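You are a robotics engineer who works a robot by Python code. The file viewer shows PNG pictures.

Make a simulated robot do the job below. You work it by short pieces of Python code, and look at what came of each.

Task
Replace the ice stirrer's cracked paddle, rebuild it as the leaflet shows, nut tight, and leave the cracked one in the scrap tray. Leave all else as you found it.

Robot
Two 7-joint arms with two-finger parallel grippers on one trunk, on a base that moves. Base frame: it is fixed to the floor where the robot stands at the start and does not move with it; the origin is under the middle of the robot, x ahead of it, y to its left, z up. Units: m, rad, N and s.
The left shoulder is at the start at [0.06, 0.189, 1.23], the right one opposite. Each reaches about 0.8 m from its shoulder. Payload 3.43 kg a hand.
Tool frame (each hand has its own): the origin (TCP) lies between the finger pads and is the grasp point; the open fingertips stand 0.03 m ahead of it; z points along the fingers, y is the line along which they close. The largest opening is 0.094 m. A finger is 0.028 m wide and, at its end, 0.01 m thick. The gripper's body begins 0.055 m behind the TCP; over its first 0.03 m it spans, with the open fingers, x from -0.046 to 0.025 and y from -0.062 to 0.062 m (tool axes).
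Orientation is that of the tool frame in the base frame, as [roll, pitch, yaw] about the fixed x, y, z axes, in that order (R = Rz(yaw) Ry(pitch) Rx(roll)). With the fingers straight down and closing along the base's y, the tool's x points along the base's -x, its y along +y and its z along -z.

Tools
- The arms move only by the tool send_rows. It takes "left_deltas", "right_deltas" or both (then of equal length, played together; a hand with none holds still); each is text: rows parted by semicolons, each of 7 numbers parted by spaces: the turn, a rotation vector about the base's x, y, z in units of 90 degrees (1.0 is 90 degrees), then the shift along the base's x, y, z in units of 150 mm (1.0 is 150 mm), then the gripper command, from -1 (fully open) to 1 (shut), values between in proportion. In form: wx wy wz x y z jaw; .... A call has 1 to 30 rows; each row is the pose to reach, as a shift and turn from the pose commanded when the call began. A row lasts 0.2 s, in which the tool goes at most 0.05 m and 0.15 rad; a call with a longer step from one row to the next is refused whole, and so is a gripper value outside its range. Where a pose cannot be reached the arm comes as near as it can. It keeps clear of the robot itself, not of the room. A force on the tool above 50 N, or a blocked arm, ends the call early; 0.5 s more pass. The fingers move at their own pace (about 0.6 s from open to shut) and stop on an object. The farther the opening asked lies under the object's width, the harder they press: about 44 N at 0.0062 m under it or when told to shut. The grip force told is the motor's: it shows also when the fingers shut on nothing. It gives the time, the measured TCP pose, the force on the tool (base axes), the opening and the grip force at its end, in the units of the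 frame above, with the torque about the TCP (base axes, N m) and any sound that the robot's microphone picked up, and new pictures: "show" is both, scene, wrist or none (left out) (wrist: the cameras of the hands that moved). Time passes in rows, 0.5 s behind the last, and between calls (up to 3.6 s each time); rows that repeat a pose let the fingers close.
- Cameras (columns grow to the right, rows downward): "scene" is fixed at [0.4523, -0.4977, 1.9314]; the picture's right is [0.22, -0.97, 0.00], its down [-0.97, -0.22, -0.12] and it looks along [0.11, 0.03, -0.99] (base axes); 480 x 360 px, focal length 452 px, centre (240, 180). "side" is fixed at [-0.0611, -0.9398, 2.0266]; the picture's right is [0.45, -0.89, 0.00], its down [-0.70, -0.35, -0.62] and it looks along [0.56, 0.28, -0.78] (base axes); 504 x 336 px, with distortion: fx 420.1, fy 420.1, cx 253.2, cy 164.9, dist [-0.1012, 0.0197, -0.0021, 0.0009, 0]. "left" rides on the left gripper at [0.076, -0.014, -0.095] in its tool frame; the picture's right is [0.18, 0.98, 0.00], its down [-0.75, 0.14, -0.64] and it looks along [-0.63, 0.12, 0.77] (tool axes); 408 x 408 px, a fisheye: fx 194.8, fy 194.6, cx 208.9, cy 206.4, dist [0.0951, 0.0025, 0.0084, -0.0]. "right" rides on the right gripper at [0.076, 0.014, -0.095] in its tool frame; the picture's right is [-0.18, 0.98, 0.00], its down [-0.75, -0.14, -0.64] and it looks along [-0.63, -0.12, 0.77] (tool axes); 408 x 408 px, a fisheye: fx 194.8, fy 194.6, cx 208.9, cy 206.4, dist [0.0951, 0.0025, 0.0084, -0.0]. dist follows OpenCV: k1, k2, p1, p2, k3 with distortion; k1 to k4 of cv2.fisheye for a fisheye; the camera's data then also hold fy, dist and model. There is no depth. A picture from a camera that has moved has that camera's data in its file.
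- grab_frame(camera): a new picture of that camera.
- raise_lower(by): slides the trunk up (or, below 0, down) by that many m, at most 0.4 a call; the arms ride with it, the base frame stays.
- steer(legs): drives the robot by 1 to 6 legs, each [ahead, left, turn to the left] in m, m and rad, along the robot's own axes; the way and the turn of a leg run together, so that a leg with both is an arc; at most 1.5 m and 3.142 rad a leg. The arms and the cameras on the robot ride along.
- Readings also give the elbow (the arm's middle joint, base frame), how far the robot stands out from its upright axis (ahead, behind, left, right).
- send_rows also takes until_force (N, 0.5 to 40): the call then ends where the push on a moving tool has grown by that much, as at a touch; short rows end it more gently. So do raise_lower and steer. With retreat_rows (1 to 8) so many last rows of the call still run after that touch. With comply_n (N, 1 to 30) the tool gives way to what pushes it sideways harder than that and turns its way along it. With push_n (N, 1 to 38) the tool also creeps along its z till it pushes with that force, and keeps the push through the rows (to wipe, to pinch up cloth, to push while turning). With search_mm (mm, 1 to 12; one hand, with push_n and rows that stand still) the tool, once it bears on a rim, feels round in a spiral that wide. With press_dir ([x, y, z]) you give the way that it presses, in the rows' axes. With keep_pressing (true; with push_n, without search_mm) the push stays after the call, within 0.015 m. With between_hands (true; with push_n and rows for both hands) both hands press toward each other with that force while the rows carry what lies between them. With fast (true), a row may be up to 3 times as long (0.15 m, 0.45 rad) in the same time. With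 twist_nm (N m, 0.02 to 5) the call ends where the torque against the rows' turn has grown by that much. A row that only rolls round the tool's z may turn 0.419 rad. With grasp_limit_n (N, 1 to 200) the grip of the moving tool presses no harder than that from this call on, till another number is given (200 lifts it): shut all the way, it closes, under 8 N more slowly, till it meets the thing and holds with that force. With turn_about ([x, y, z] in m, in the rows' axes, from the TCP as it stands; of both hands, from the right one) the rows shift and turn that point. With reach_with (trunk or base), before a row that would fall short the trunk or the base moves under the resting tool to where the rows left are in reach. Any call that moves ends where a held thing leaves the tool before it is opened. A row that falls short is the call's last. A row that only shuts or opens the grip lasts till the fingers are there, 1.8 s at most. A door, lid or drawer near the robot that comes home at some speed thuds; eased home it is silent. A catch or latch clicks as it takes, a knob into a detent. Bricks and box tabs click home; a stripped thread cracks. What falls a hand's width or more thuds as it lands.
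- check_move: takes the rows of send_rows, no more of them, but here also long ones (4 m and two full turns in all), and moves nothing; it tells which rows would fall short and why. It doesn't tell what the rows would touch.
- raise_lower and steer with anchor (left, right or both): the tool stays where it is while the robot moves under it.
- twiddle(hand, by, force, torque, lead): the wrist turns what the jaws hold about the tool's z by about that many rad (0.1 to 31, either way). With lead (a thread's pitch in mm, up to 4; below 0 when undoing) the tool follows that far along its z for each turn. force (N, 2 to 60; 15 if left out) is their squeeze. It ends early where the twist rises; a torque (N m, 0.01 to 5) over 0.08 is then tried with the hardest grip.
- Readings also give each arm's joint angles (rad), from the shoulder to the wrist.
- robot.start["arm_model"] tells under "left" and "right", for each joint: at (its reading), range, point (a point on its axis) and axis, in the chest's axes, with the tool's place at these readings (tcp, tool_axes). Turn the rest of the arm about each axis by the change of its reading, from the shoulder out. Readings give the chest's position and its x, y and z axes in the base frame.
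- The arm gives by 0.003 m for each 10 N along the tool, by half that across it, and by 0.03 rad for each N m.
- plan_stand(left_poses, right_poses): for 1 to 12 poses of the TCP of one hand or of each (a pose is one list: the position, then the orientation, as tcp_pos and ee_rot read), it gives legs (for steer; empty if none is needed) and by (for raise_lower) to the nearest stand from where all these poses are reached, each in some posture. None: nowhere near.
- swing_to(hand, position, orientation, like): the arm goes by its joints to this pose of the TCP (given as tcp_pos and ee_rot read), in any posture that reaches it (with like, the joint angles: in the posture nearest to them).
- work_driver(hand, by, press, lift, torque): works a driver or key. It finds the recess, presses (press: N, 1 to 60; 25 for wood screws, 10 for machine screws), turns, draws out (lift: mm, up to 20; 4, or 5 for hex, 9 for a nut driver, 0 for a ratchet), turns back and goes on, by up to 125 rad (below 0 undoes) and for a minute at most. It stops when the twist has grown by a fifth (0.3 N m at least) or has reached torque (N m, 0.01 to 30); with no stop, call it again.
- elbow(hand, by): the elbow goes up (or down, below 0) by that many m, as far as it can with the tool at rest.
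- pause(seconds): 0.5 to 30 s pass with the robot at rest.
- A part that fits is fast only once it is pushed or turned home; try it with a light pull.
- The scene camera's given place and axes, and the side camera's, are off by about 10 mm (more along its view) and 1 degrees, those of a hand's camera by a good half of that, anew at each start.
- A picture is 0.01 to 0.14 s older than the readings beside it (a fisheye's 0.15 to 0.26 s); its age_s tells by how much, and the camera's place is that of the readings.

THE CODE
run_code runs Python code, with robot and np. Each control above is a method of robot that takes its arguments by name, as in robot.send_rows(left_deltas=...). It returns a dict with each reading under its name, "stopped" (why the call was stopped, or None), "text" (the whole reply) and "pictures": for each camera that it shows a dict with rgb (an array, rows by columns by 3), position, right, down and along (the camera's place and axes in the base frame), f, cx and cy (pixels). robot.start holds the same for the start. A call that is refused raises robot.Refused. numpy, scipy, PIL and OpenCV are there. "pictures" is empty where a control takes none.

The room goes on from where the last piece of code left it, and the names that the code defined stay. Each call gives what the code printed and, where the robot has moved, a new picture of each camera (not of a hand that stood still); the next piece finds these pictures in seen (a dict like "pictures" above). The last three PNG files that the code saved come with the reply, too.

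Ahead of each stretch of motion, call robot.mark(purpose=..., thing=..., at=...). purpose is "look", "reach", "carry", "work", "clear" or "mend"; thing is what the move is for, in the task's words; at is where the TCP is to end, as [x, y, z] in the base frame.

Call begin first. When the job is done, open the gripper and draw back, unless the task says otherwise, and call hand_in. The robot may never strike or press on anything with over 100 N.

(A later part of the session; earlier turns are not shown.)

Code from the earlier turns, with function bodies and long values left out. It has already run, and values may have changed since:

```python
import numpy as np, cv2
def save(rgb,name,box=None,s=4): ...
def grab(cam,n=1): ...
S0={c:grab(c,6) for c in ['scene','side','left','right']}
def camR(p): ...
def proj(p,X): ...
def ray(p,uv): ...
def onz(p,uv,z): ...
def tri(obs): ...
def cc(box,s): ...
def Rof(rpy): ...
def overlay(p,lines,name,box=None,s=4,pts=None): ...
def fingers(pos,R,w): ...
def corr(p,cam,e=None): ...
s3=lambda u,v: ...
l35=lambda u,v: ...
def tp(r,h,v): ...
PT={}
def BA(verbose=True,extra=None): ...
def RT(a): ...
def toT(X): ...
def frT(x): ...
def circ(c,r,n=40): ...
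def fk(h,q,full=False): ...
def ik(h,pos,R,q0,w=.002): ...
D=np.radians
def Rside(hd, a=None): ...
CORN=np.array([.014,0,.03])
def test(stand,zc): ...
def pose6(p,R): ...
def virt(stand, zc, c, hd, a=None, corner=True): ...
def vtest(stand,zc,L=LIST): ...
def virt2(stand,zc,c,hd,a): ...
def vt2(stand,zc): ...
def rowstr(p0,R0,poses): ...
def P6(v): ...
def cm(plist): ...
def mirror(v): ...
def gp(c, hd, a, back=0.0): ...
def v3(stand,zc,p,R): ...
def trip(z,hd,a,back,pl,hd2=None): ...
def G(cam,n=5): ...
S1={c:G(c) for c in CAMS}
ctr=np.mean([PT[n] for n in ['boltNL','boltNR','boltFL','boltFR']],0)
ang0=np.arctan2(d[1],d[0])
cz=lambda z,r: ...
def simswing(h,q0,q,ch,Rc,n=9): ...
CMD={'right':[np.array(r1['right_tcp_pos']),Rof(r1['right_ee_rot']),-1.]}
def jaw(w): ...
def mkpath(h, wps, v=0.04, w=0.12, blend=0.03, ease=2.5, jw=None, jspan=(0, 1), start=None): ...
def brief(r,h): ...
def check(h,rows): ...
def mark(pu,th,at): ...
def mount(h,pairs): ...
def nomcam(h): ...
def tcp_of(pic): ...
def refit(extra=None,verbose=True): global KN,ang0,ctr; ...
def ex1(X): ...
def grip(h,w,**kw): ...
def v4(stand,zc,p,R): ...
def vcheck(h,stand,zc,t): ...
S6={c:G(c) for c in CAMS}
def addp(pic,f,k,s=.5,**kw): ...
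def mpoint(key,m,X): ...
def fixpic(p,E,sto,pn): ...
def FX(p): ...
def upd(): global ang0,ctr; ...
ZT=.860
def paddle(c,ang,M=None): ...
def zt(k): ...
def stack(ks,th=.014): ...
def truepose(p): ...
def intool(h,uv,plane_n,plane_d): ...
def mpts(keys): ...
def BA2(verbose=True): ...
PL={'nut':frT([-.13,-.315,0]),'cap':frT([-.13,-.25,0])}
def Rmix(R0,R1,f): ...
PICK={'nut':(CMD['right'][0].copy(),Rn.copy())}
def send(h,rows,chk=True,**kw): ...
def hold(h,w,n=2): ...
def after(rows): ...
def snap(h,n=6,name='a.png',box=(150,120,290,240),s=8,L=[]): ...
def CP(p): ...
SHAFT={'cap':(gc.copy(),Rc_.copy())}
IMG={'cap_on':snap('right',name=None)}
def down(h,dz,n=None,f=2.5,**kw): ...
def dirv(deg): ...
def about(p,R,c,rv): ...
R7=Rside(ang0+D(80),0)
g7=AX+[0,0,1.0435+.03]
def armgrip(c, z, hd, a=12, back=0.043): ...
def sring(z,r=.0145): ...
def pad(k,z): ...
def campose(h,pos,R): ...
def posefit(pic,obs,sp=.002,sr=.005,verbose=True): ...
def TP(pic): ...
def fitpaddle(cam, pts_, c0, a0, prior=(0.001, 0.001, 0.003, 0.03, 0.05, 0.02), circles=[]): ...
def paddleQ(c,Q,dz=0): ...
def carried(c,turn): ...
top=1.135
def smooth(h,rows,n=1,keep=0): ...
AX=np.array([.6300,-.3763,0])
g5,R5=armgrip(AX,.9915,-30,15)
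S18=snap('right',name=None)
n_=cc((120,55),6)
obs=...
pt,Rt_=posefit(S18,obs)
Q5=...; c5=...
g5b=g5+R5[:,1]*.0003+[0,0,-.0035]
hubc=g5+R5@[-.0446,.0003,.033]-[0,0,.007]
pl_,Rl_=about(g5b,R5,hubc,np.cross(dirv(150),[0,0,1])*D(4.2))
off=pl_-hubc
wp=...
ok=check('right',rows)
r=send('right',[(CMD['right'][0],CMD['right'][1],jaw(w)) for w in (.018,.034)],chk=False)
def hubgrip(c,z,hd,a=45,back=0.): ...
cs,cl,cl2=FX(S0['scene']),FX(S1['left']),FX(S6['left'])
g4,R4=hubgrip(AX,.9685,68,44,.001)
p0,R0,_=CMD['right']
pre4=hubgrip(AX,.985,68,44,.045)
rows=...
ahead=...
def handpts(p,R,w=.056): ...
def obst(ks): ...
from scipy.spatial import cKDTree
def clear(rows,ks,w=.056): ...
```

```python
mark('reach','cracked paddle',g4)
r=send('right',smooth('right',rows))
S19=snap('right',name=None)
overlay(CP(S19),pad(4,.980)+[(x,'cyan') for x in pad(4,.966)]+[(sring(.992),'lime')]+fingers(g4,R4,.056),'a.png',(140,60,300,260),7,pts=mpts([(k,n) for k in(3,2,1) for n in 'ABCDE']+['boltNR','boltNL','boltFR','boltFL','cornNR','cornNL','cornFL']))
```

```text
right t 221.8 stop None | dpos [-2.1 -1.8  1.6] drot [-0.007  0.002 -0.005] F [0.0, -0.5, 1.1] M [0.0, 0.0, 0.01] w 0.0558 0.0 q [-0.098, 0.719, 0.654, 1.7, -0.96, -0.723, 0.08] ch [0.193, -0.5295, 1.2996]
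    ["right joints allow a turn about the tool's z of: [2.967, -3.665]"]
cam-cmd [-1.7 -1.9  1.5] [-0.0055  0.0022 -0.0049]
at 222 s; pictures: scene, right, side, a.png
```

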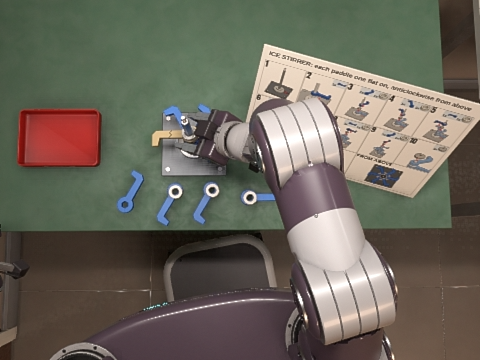

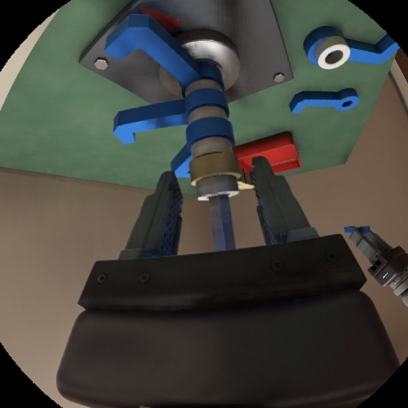

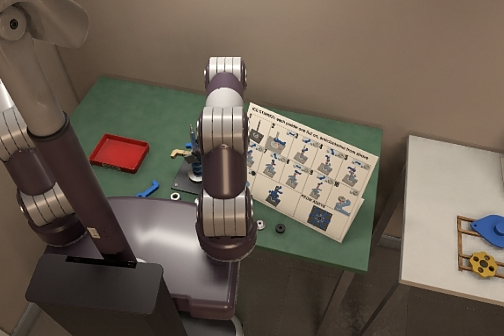

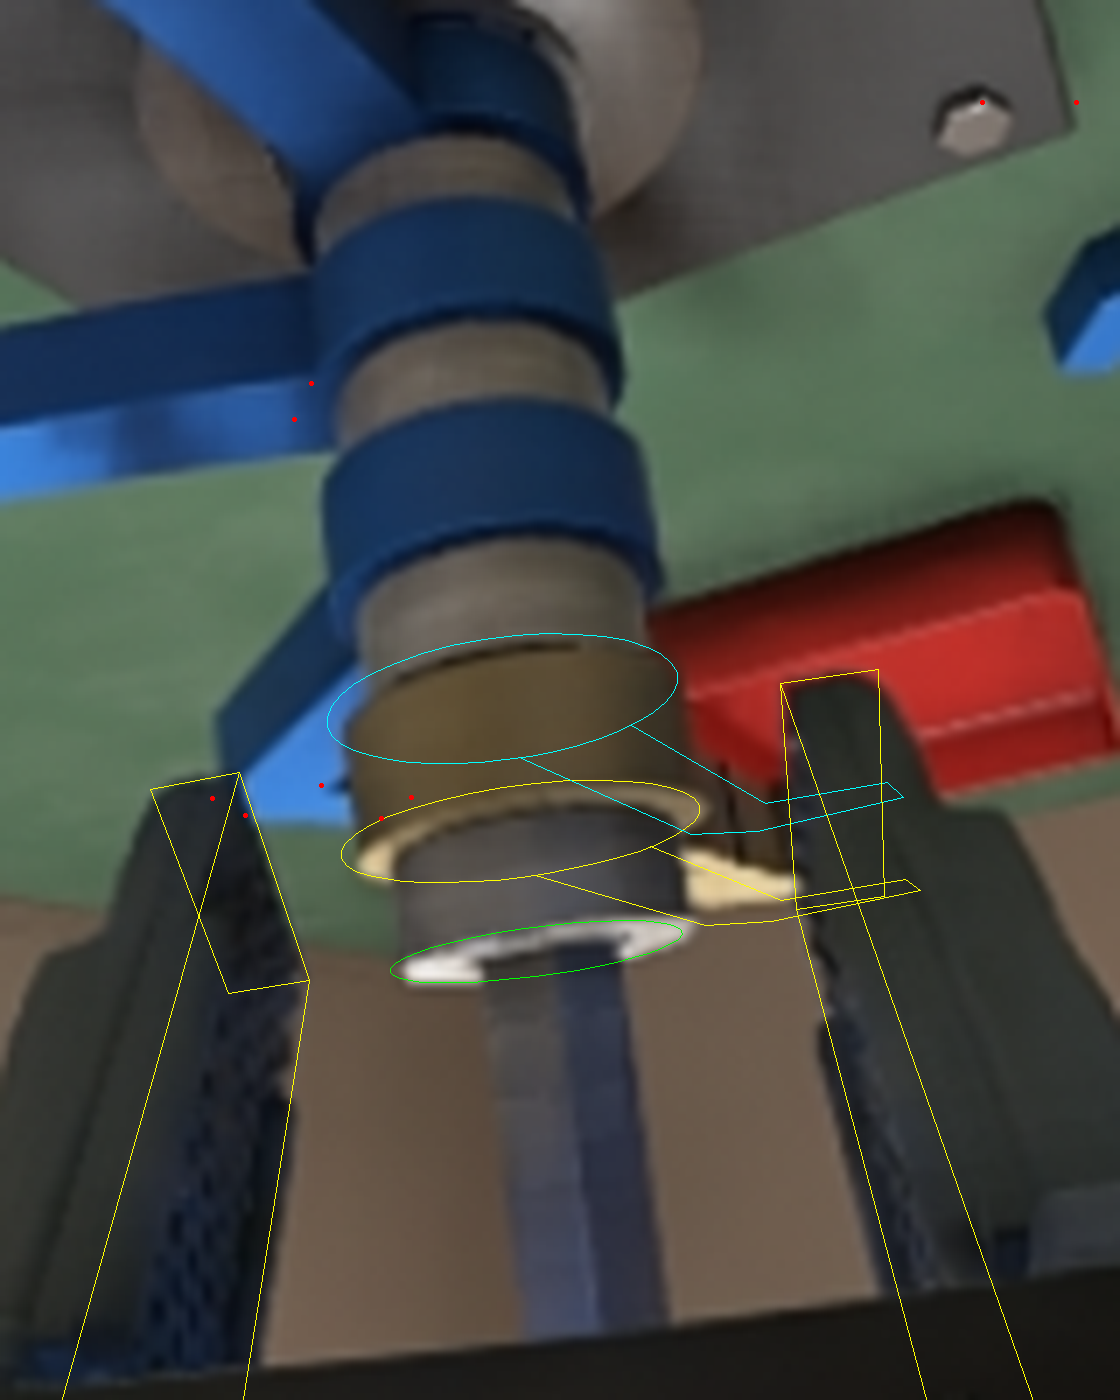

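```python
overlay(CP(S19),[],'a.png',(70,0,310,200),6,pts=mpts([(k,n) for k in(3,2,1) for n in 'ABCDE']+['boltNR','boltNL','boltFR','boltFL','cornNR','cornNL','cornFL','cornFR']))
```

```text
at 222 s; pictures: a.png
```

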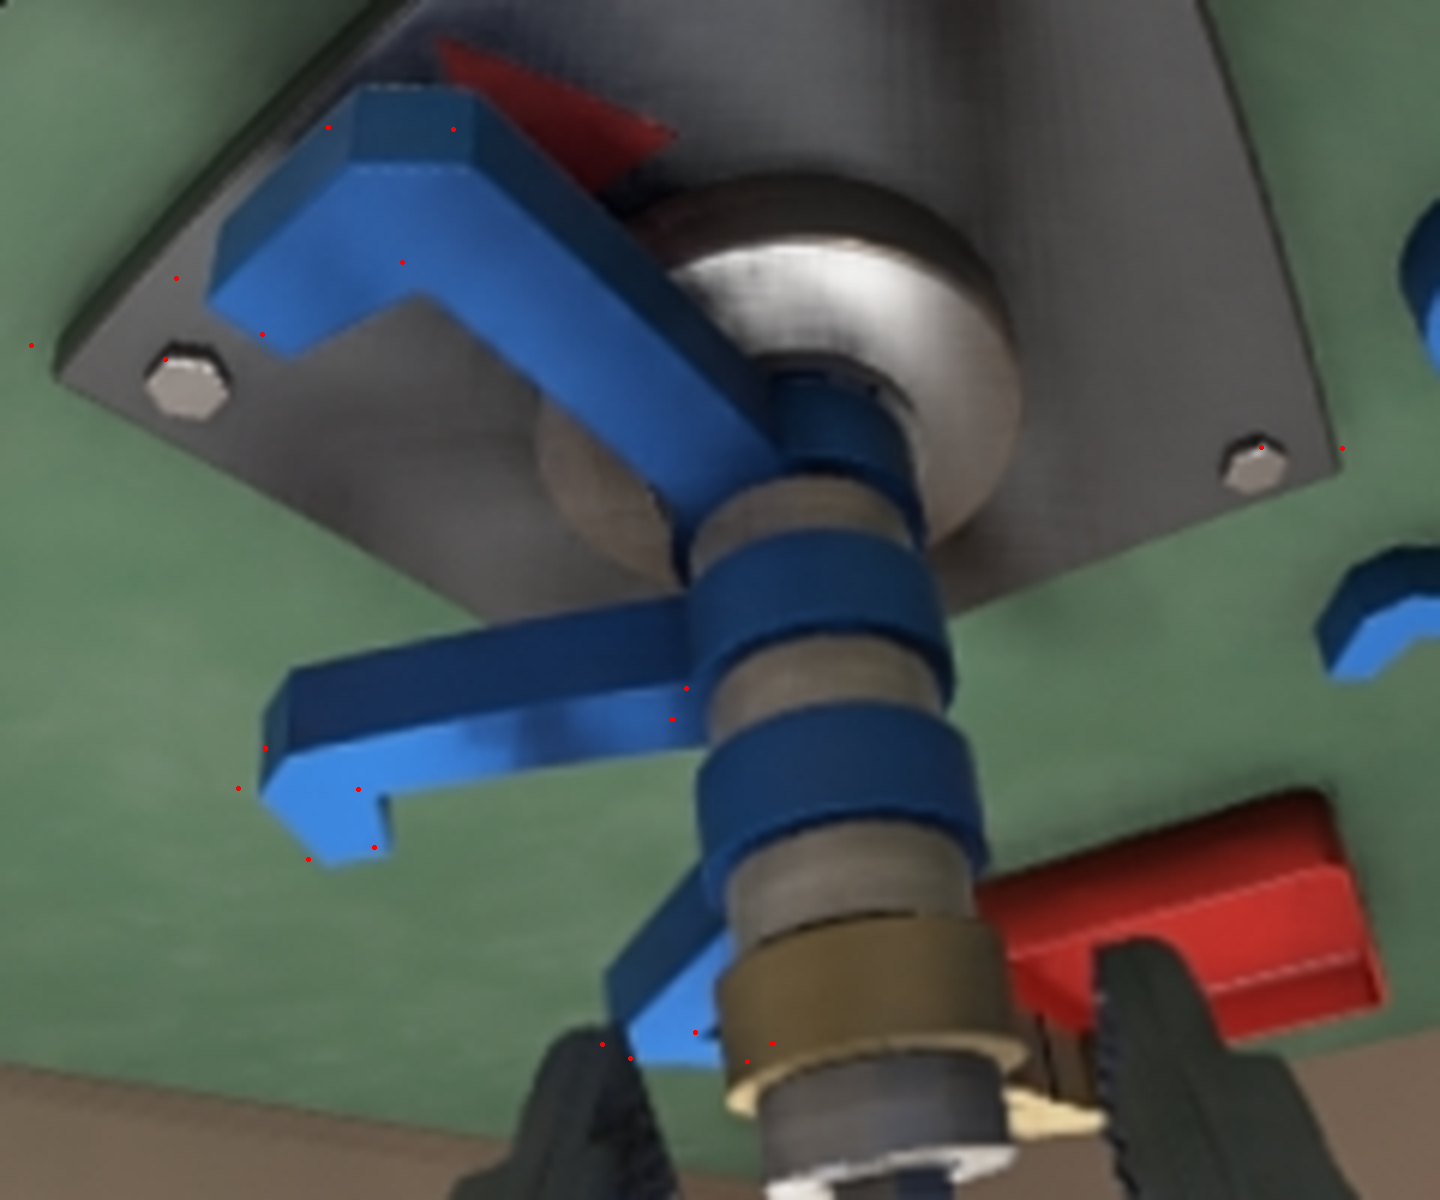

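```python
o_=cc((70,0),6)
obs=[('boltFR',o_(187,388)),('boltNL',o_(1255,469)),('cornFR',o_(56,380)),('cornNL',o_(1340,470)),
 ((1,'A'),o_(420,290)),((1,'B'),o_(288,359)),((1,'C'),o_(206,304)),((1,'D'),o_(348,167)),((1,'E'),o_(468,168)),
 ((2,'A'),o_(375,797)),((2,'B'),o_(393,854)),((2,'C'),o_(328,867)),((2,'D'),o_(259,798)),((2,'E'),o_(288,757)),((3,'A'),o_(700,1036)),((3,'D'),o_(640,1066))]
pt,Rt_=posefit(S19,obs,sp=.003,sr=.006)
print('corner',pt+Rt_@CORN,'from axis (fwd,left)',(pt+Rt_@CORN-ctr)@dirv(68),(pt+Rt_@CORN-ctr)@dirv(158))
overlay(TP(S19),stack([1,2,3,4]),'a.png',(70,0,310,210),6)
```

```text
pose-cmd mm [-1.3 -3.5  1.5] +- [0.3 0.4 0.4] rot [-0.018   0.001  -0.0078] rms px 0.51
corner [ 0.6286 -0.3814  0.9698] from axis (fwd,left) -0.003921845096655271 -0.0005036098358350915
at 222 s; pictures: a.png
```

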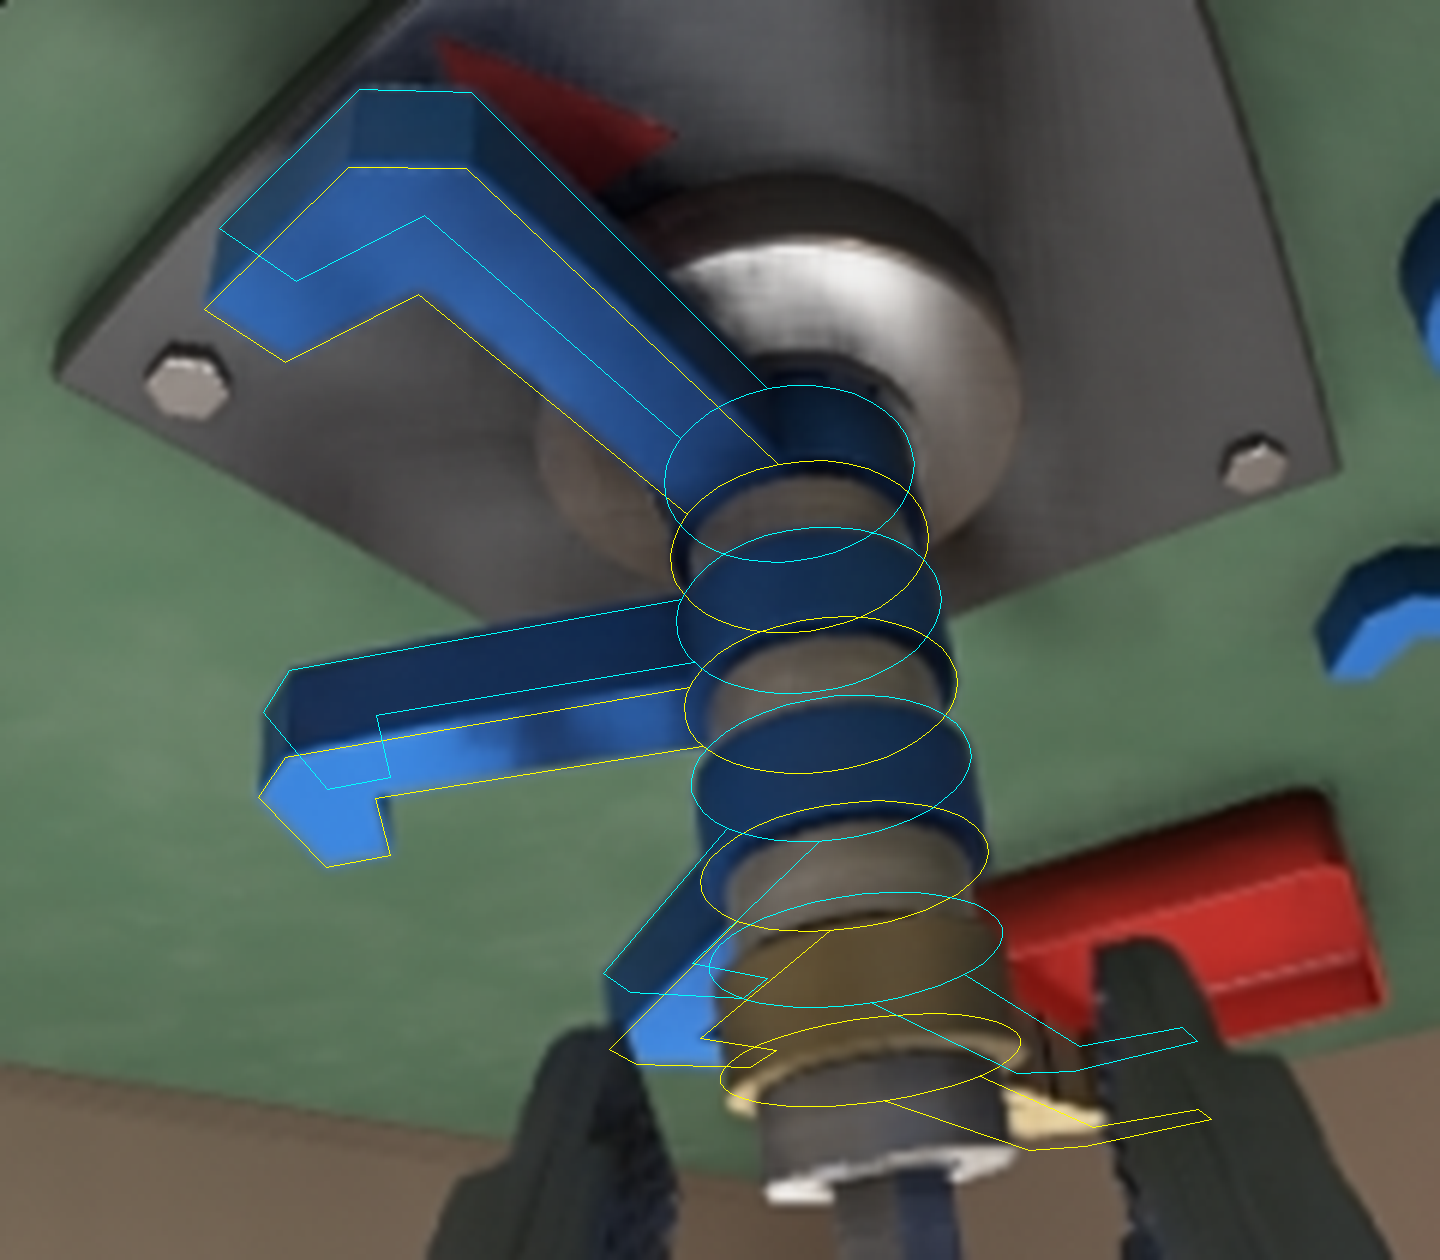

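```python
g4b=g4+dirv(68)*.0025+dirv(158)*.0012-[0,0,.0005]
PL['p4']=frT([.005,.27,0])
mark('carry','cracked paddle',hubgrip(PL['p4'],.867,78,47)[0])
r=send('right',[(g4b,R4,jaw(.048)),(g4b,R4,jaw(.040)),(g4b,R4,jaw(.031)),(g4b,R4,jaw(.029)),(g4b,R4,jaw(.029))],chk=False)
IMG['p4_on']=snap('right',box=(150,120,290,240),s=8)
SHAFT['p4']=(g4b.copy(),R4.copy())
hubc=np.array([AX[0],AX[1],.9725])+dirv(68)*.003
pl_,Rl_=about(g4b,R4,hubc,np.cross(dirv(90),[0,0,1])*D(3.0)); off=pl_-hubc
wpa=[(*carried(hubc+[0,0,.008],0),.005),(*carried([hubc[0],hubc[1],1.128],0),.018),(*carried([hubc[0],hubc[1],top+.008],0),.016),(*carried(frT([-.03,.2,top+.005]),8),.024),(*carried(PL['p4']+[0,0,1.02],10),.026),(*carried(PL['p4']+[0,0,ZT+.004+.007+.008],10),.026)]
rows=smooth('right',mkpath('right',wpa,blend=[.001,.001,.007,.06,.04],w=.05,ease=2.3),1,3); print(len(rows),check('right',rows)); print(clear(rows,[1,2,3],.036))
```

```text
right t 223.2 stop None | dpos [-1.5 -2.3 -0.4] drot [ 0.003 -0.002 -0.005] F [0.4, 0.4, -0.5] M [0.01, -0.03, 0.03] w 0.0341 37.3 q [-0.103, 0.723, 0.661, 1.693, -0.946, -0.733, 0.068] ch [0.1932, -0.5294, 1.2996]
    ['left_mean force: [-0.08, -0.02, -0.2]', 'right_mean force: [0.49, 0.14, -0.33]', "right joints allow a turn about the tool's z of: [2.967, -3.665]"]
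cam-cmd [-1.9 -1.7  0.1] [ 0.0011 -0.0033 -0.005 ]
32 True
[13, 15, 17, 17, 17, 17, 17, 17, 18, 18, 21, 29, 38, 54, 66, 70, 61, 59, 60, 57, 58, 64, 75, 85, 90, 77, 60, 48, 47, 47, 47, 47]
at 223 s; pictures: scene, right, side, a.png
```

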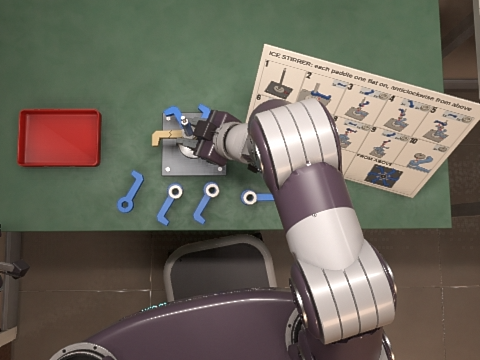

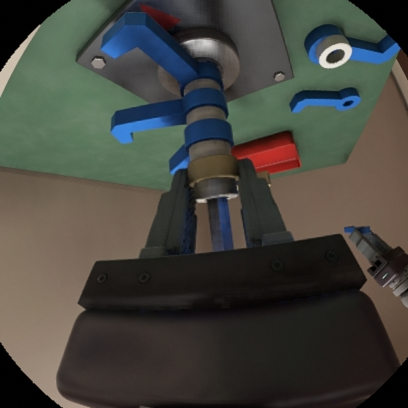

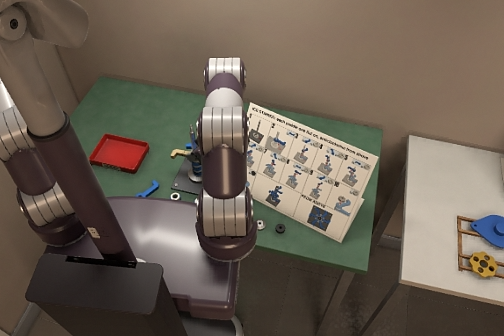

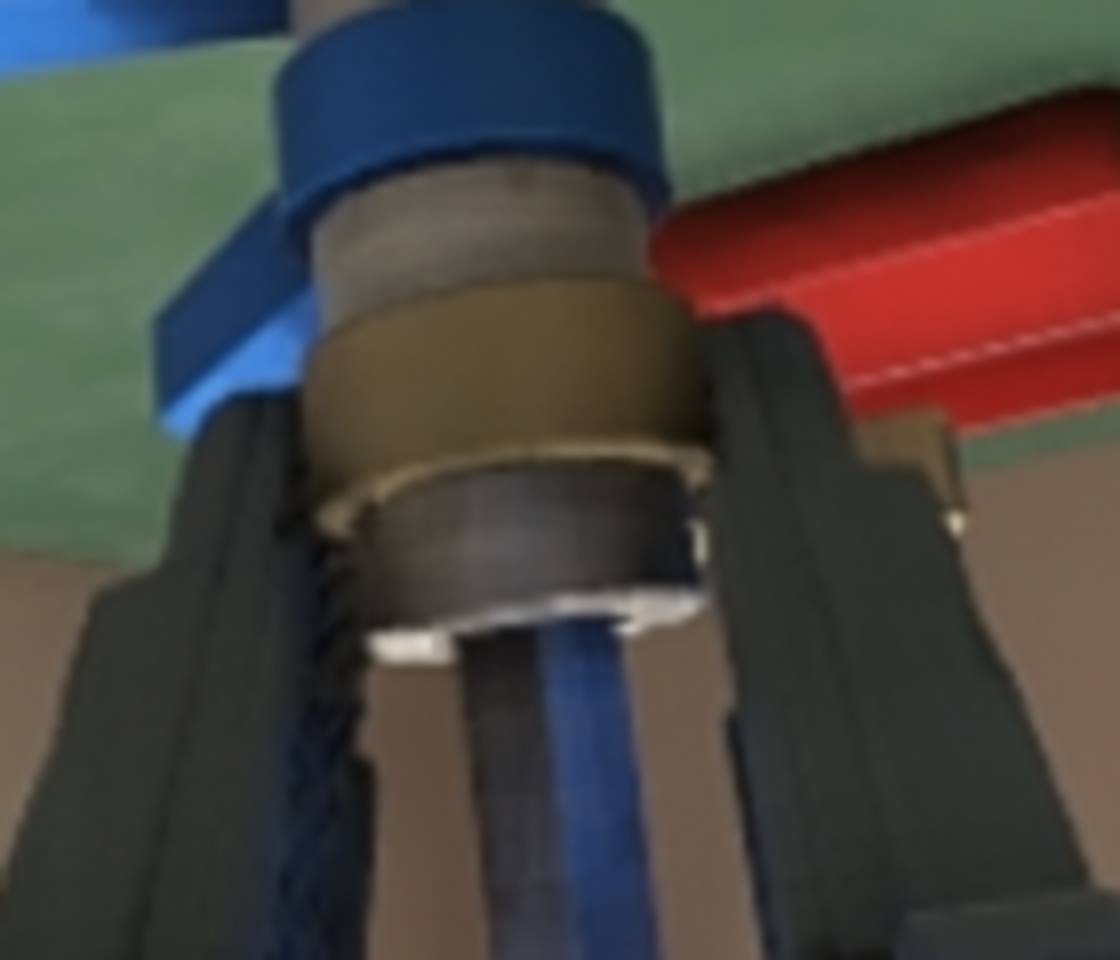

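```python
wpa=[(*carried(hubc+[0,0,.008],0),.006),(*carried([hubc[0],hubc[1],1.128],0),.019),(*carried([hubc[0],hubc[1],top+.008],0),.016),(*carried(frT([-.02,.21,top+.002]),8),.027),(*carried(PL['p4']+[0,0,1.02],10),.028),(*carried(PL['p4']+[0,0,ZT+.004+.007+.008],10),.028)]
rows=smooth('right',mkpath('right',wpa,blend=[.001,.001,.007,.06,.04],w=.05,ease=2.3),1,3); print(len(rows),min(clear(rows[12:],[1,2,3],.036)))
for p,R,j in rows[9:15]: print(toT(p+R@Rl_.T@(-off)))
assert len(rows)<=30
r=send('right',rows)
IMG['p4_air']=snap('right',box=(100,60,330,260),s=5)
save(G('scene')['rgb'],'b.png',(0,90,240,235),5)
```

```text
30 47
[0.0026 0.0036 1.119 ]
[0.0021 0.0083 1.1336]
[0.0004 0.024  1.1407]
[-0.0023  0.0481  1.1417]
[-0.0051  0.0742  1.1409]
[-0.008   0.1003  1.1402]
right t 229.7 stop None | dpos [ 0.4 -0.8 -0.6] drot [-0.007  0.001  0.002] F [0.1, -0.7, -1.4] M [-0.04, -0.02, -0.01] w 0.0341 39.0 q [-0.606, 1.487, 0.194, 0.927, -1.175, -0.452, 0.73] ch [0.1922, -0.5279, 1.3005]
    ["right joints allow a turn about the tool's z of: [2.269, -4.363]"]
cam-cmd [-1.1 -0.8 -0.1] [-0.0063 -0.0012 -0.0022]
at 230 s; pictures: scene, right, side, a.png, b.png
```

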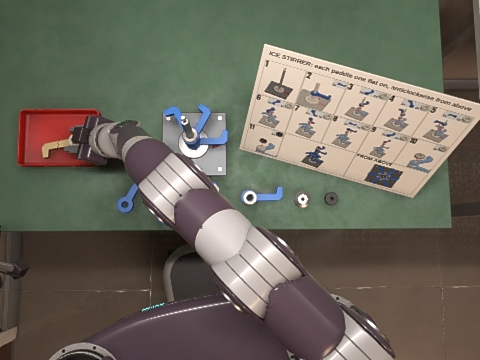

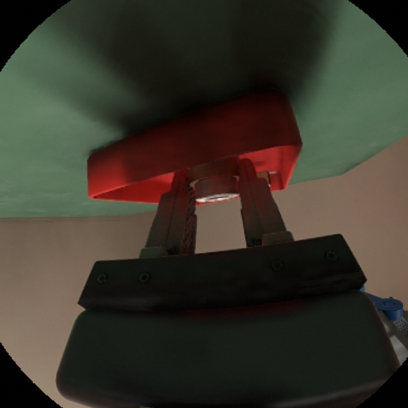

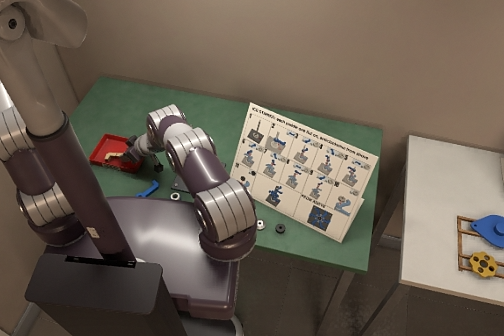

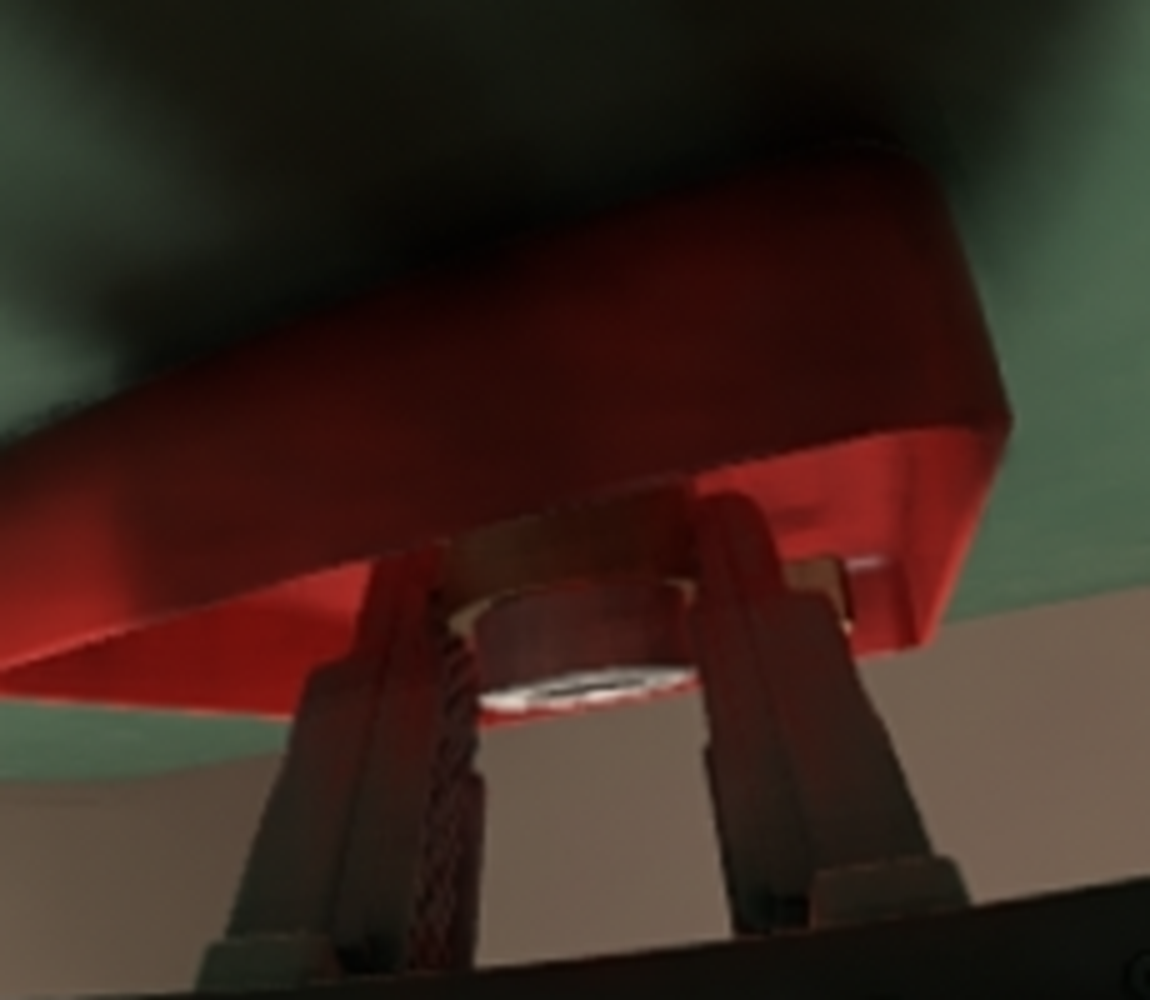

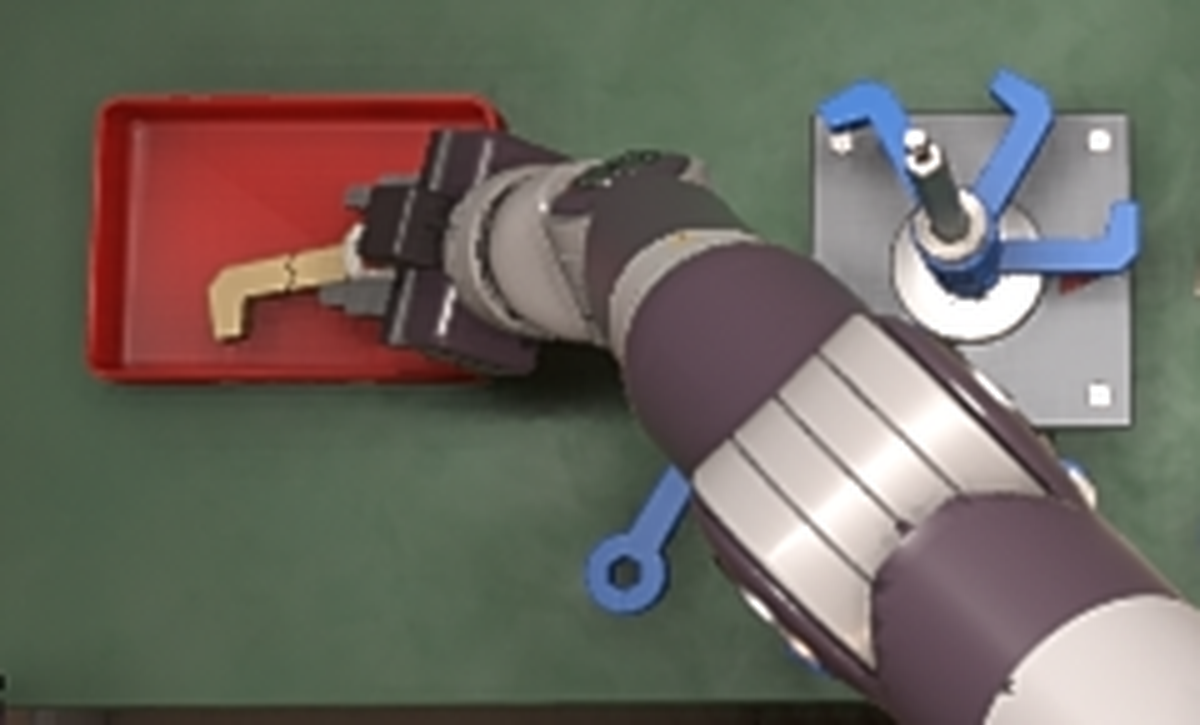

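```python
r=down('right',.014,f=3)
PICK['p4']=(CMD['right'][0].copy(),CMD['right'][1].copy()); print('hub bottom at',CMD['right'][0][2]-off[2]-.007)
assert r['stopped']
mark('clear','cracked paddle',CMD['right'][0]+[0,0,.08])
r=send('right',[(CMD['right'][0],CMD['right'][1],jaw(w)) for w in (.038,.052)],chk=False)
IMG['p4_tab']=snap('right',box=(100,60,330,260),s=5)
p0,R0,_=CMD['right']
parkR=frT([-.22,-.47,1.12]); RparkR=Rside(ang0+D(0),0)
rows=mkpath('right',[(p0+[0,0,.07],R0,.03),(frT([-.13,.16,1.10]),Rside(ang0+D(70),D(35))),(frT([-.15,-.1,1.10]),Rside(ang0+D(45),D(10))),(frT([-.18,-.33,1.11]),Rside(ang0+D(10),0)),(parkR,RparkR)],blend=[.03,.08,.08,.06],v=.045,w=.14); rows=smooth('right',rows); print(len(rows),clear(rows,[1,2,3]))
print(check('right',rows))
ahead=[armgrip(PL['p5'],1.0,-30),armgrip(PL['p5'],.863,-30),armgrip(PL['p5'],1.13,-30),armgrip(AX,1.13,-30),(AX+[0,0,1.15],R7),(g7,R7)]
print(check('right',rows[1::2]+[rows[-1]]+[(p,R,-1) for p,R in ahead]))
print(check('right',rows[1::2]+[rows[-1]]+[(p,R,-1) for p,R in [(PL['p7']+[0,0,1.1],R7),(PL['p7']+[0,0,.893],R7),(PL['p7']+[0,0,1.16],R7),(AX+[0,0,1.16],R7),(g7,R7)]]))
```

```text
right t 231.7 stop stopped in row 7 (right hand): the force on the tool changed by as much as was asked; the commanded pose now lies on the row's line, as far along as the tool got | dpos [-1.4 -1.3  1. ] drot [-0.004 -0.001 -0.   ] F [0.1, 1.0, 1.8] M [0.03, -0.04, 0.02] w 0.0341 37.7 q [-0.607, 1.525, 0.185, 0.895, -1.173, -0.452, 0.73] ch [0.1922, -0.5278, 1.3005]
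    ["right joints allow a turn about the tool's z of: [2.269, -4.363]", "stopped in row 7 (right hand): the force on the tool changed by as much as was asked; the commanded pose now lies on the row's line, as far along as the tool got"]
STOPPED at [ 0.5763 -0.126   0.8958] off line 0.0022771590047484004
hub bottom at 0.8626116025088997
right t 232.5 stop None | dpos [-1.4 -1.7  1.1] drot [-0.001 -0.001  0.001] F [0.2, 0.4, 1.1] M [-0.01, -0.02, -0.02] w 0.0519 0.1 q [-0.606, 1.524, 0.187, 0.895, -1.169, -0.456, 0.724] ch [0.1921, -0.528, 1.3005]
    ['left_mean force: [-0.38, -0.02, -0.41]', 'right_mean force: [-0.25, 0.1, 1.23]', "right joints allow a turn about the tool's z of: [2.269, -4.363]"]
cam-cmd [-1.1 -1.1 -1.1] [-0.0031 -0.0008  0.0006]
24 [47, 47, 45, 48, 73, 93, 102, 107, 103, 104, 98, 98, 120, 151, 179, 175, 172, 171, 180, 200, 212, 229, 242, 250]
CHECK right hand would fall short: row 17, 20, 21, 22, 23, 24 (row 17: the arm would meet the robot's body; short by 0.007 m and 0.017 rad; another posture of the arm reaches the last pose; with reach_with the robot looks for a place from which the rows are in reach)
False
CHECK right hand would fall short: row 10, 11, 12, 13, 14, 15, 16, 17, 18, 19 (row 10: joint 4, 5 at its end (1 is at the shoulder); short by 0.022 m and 0.052 rad; another posture of the arm reaches the last pose; with reach_with the robot looks for a place from which the rows are in reach)
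False
CHECK right hand would fall short: row 10, 11, 12, 13, 14, 16, 17, 18 (row 10: joint 4, 5 at its end (1 is at the shoulder); short by 0.022 m and 0.052 rad; another posture of the arm reaches the last pose; with reach_with the robot looks for a place from which the rows are in reach)
False
at 233 s; pictures: scene, right, side, a.png
```

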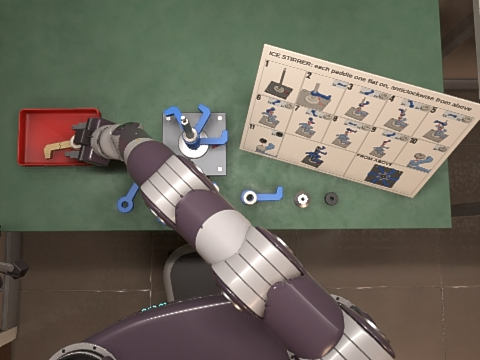

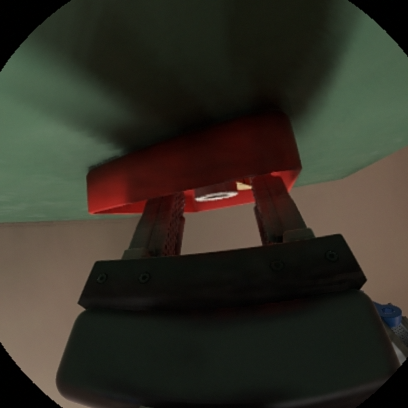

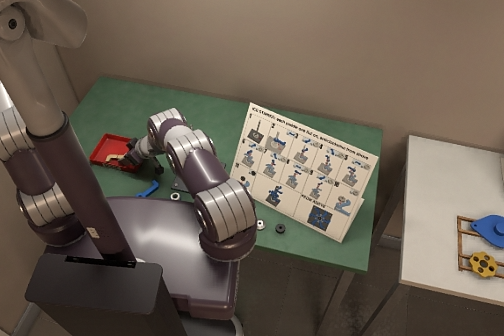

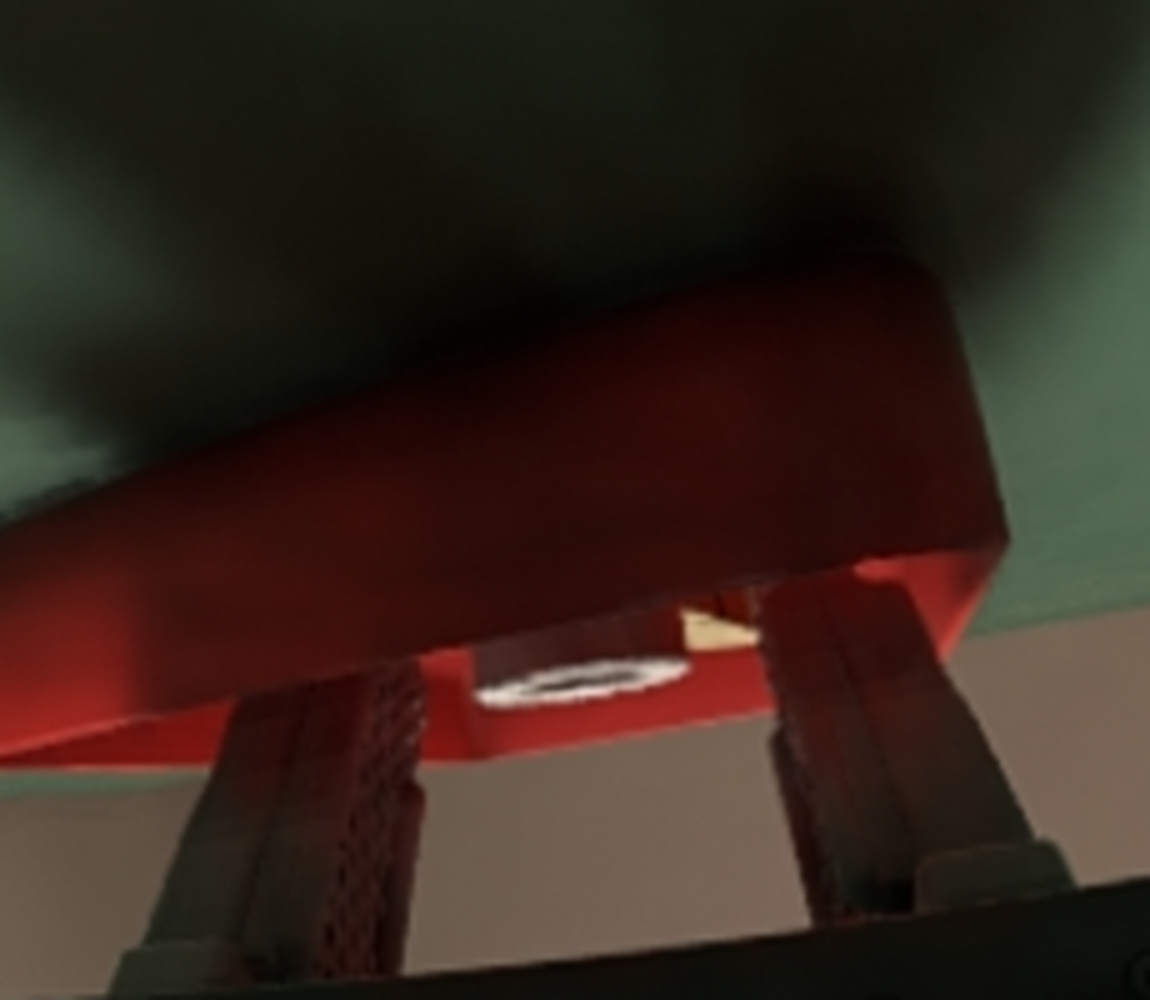

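```python
for hd in (10,20,30):
    for z in (1.22,1.26):
        print(hd,z,proj(campose('right',frT([-.15,-.40,z]),Rside(ang0+D(hd),0)),[PT['stud'],PT['stud']+[0,0,.03]]).round(0).tolist())
mid=frT([-.13,.10,1.17]); Rmid=Rside(ang0+D(70),D(35))
rows=smooth('right',mkpath('right',[(p0+[0,0,.08],R0,.03),(mid,Rmid)],blend=.04,v=.045)); print(len(rows),clear(rows,[1,2,3]),check('right',rows))
ch=np.array([.192,-.528,1.3005]); Rc=np.array(r['chest axes']).T
qmid,e=ik('right',Rc.T@(mid-ch),Rc.T@Rmid,np.array([-.7,.6,.3,1.8,-1.,-.3,.7])); print(qmid,e)
parkR=frT([-.15,-.40,1.25]); RparkR=Rside(ang0+D(20),0)
qp,e=ik('right',Rc.T@(parkR-ch),Rc.T@RparkR,np.array([.74,-.04,.22,2.03,0,.93,-.74])); print(qp,e)
def swingrows(h,q0,q1,n=12):
    out=[]
    for t in np.linspace(0,1,n):
        p,R=fk(h,q0+(q1-q0)*t); out.append((Rc@p+ch,Rc@R,0))
    return out
sw=swingrows('right',qmid,qp); print(clear(sw,[1,2,3])); print([toT(x[0]).round(2).tolist() for x in sw])
```

```text
10 1.22 [[410.0, 229.0], [420.0, 240.0]]
10 1.26 [[399.0, 216.0], [408.0, 225.0]]
20 1.22 [[383.0, 251.0], [390.0, 263.0]]
20 1.26 [[374.0, 238.0], [381.0, 248.0]]
30 1.22 [[355.0, 269.0], [360.0, 281.0]]
30 1.26 [[347.0, 256.0], [353.0, 266.0]]
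12 [47, 47, 45, 42, 59, 71, 74, 88, 95, 107, 122, 130] True
[-0.6555  0.2275  0.3448  2.1449 -0.9655 -0.2658  0.6306] 2.0457085219436834e-05
[ 0.8517 -0.0761  0.2634  2.114   0.0028  0.8419 -1.0197] 1.4203260780485154e-05
[130, 62, 52, 60, 98, 91, 93, 102, 127, 164, 201, 234]
[[-0.13, 0.1, 1.17], [-0.08, 0.05, 1.18], [-0.03, -0.01, 1.18], [-0.01, -0.07, 1.19], [0.01, -0.13, 1.2], [0.0, -0.2, 1.2], [-0.01, -0.25, 1.21], [-0.03, -0.3, 1.22], [-0.06, -0.34, 1.22], [-0.09, -0.37, 1.23], [-0.12, -0.39, 1.24], [-0.15, -0.4, 1.25]]
at 233 s; pictures: scene, side
```

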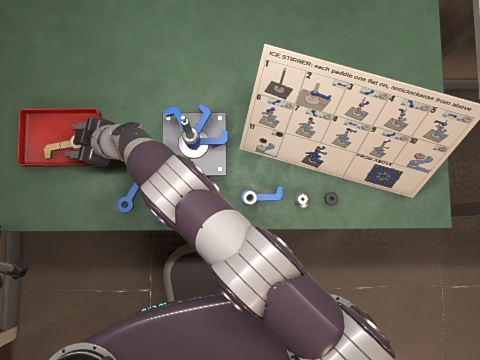

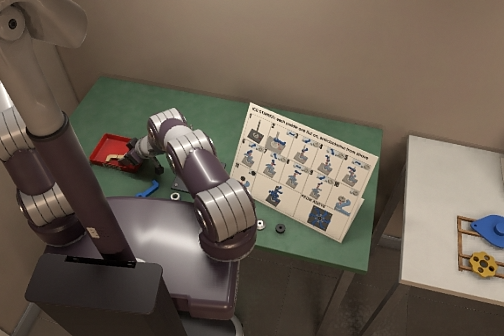

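```python
mid=frT([-.12,.12,1.22])
parkR=frT([-.15,-.40,1.27]); RparkR=Rside(ang0+D(15),0)
rows=smooth('right',mkpath('right',[(p0+[0,0,.08],R0,.03),(mid,Rmid)],blend=.04,v=.045))
qp,e=ik('right',Rc.T@(parkR-ch),Rc.T@RparkR,qp); print(qp,e,min(clear(rows,[1,2,3])))
mark('clear','cracked paddle',parkR)
r=send('right',rows)
sw=swingrows('right',np.array(r['right_joint angles']),qp); print(clear(sw,[1,2,3]))
assert min(clear(sw,[1,2,3]))>60
r=robot.swing_to(hand='right',position=[float(v) for v in parkR],orientation=pose6(parkR,RparkR)[3:],like=[float(v) for v in qp])
CMD['right']=[parkR.copy(),RparkR.copy(),CMD['right'][2]]; brief(r,'right')
S20=snap('right',box=(300,100,408,260),s=7,L=[cz(1.114,.003)])
Sc2=G('scene',8); save(Sc2['rgb'],'b.png',(0,90,350,235),4.5)
print(r['left_tcp_pos'],r['left_ee_rot'],CMD['left'][0],r['left_joint angles'])
```

```text
[ 0.852  -0.0943  0.2289  2.0923  0.0027  0.9162 -0.9325] 4.0997108670330805e-06 45
right t 235.4 stop None | dpos [-0.5  0.  -0.4] drot [-0.004 -0.001 -0.002] F [-0.3, -0.8, -0.2] M [-0.01, 0.02, 0.01] w 0.0519 0.0 q [-0.684, 0.354, -0.059, 2.243, -1.686, -0.195, 1.395] ch [0.1917, -0.5283, 1.3014]
    ["right joints allow a turn about the tool's z of: [1.571, -5.236]"]
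[159, 112, 99, 105, 126, 122, 121, 130, 152, 186, 219, 245]
right t 238.2 stop None | dpos [-0.8 -0.9  1.1] drot [-0.    -0.001 -0.001] F [-0.5, 0.0, 0.5] M [-0.01, 0.02, -0.02] w 0.0519 0.0 q [0.846, 0.129, -0.22, 2.334, 0.0, 0.899, -0.925] ch [0.1905, -0.529, 1.2979]
cam-cmd [-1.1 -0.8  0.8] [ 0.     -0.0007  0.0018]
[0.3765, -0.0352, 1.0909] [-3.141, 0.782, -2.176] [ 0.3754 -0.0311  1.0903] [0.585, 0.333, 0.637, 2.25, -0.012, -0.864, -0.002]
at 238 s; pictures: scene, right, side, a.png, b.png
```

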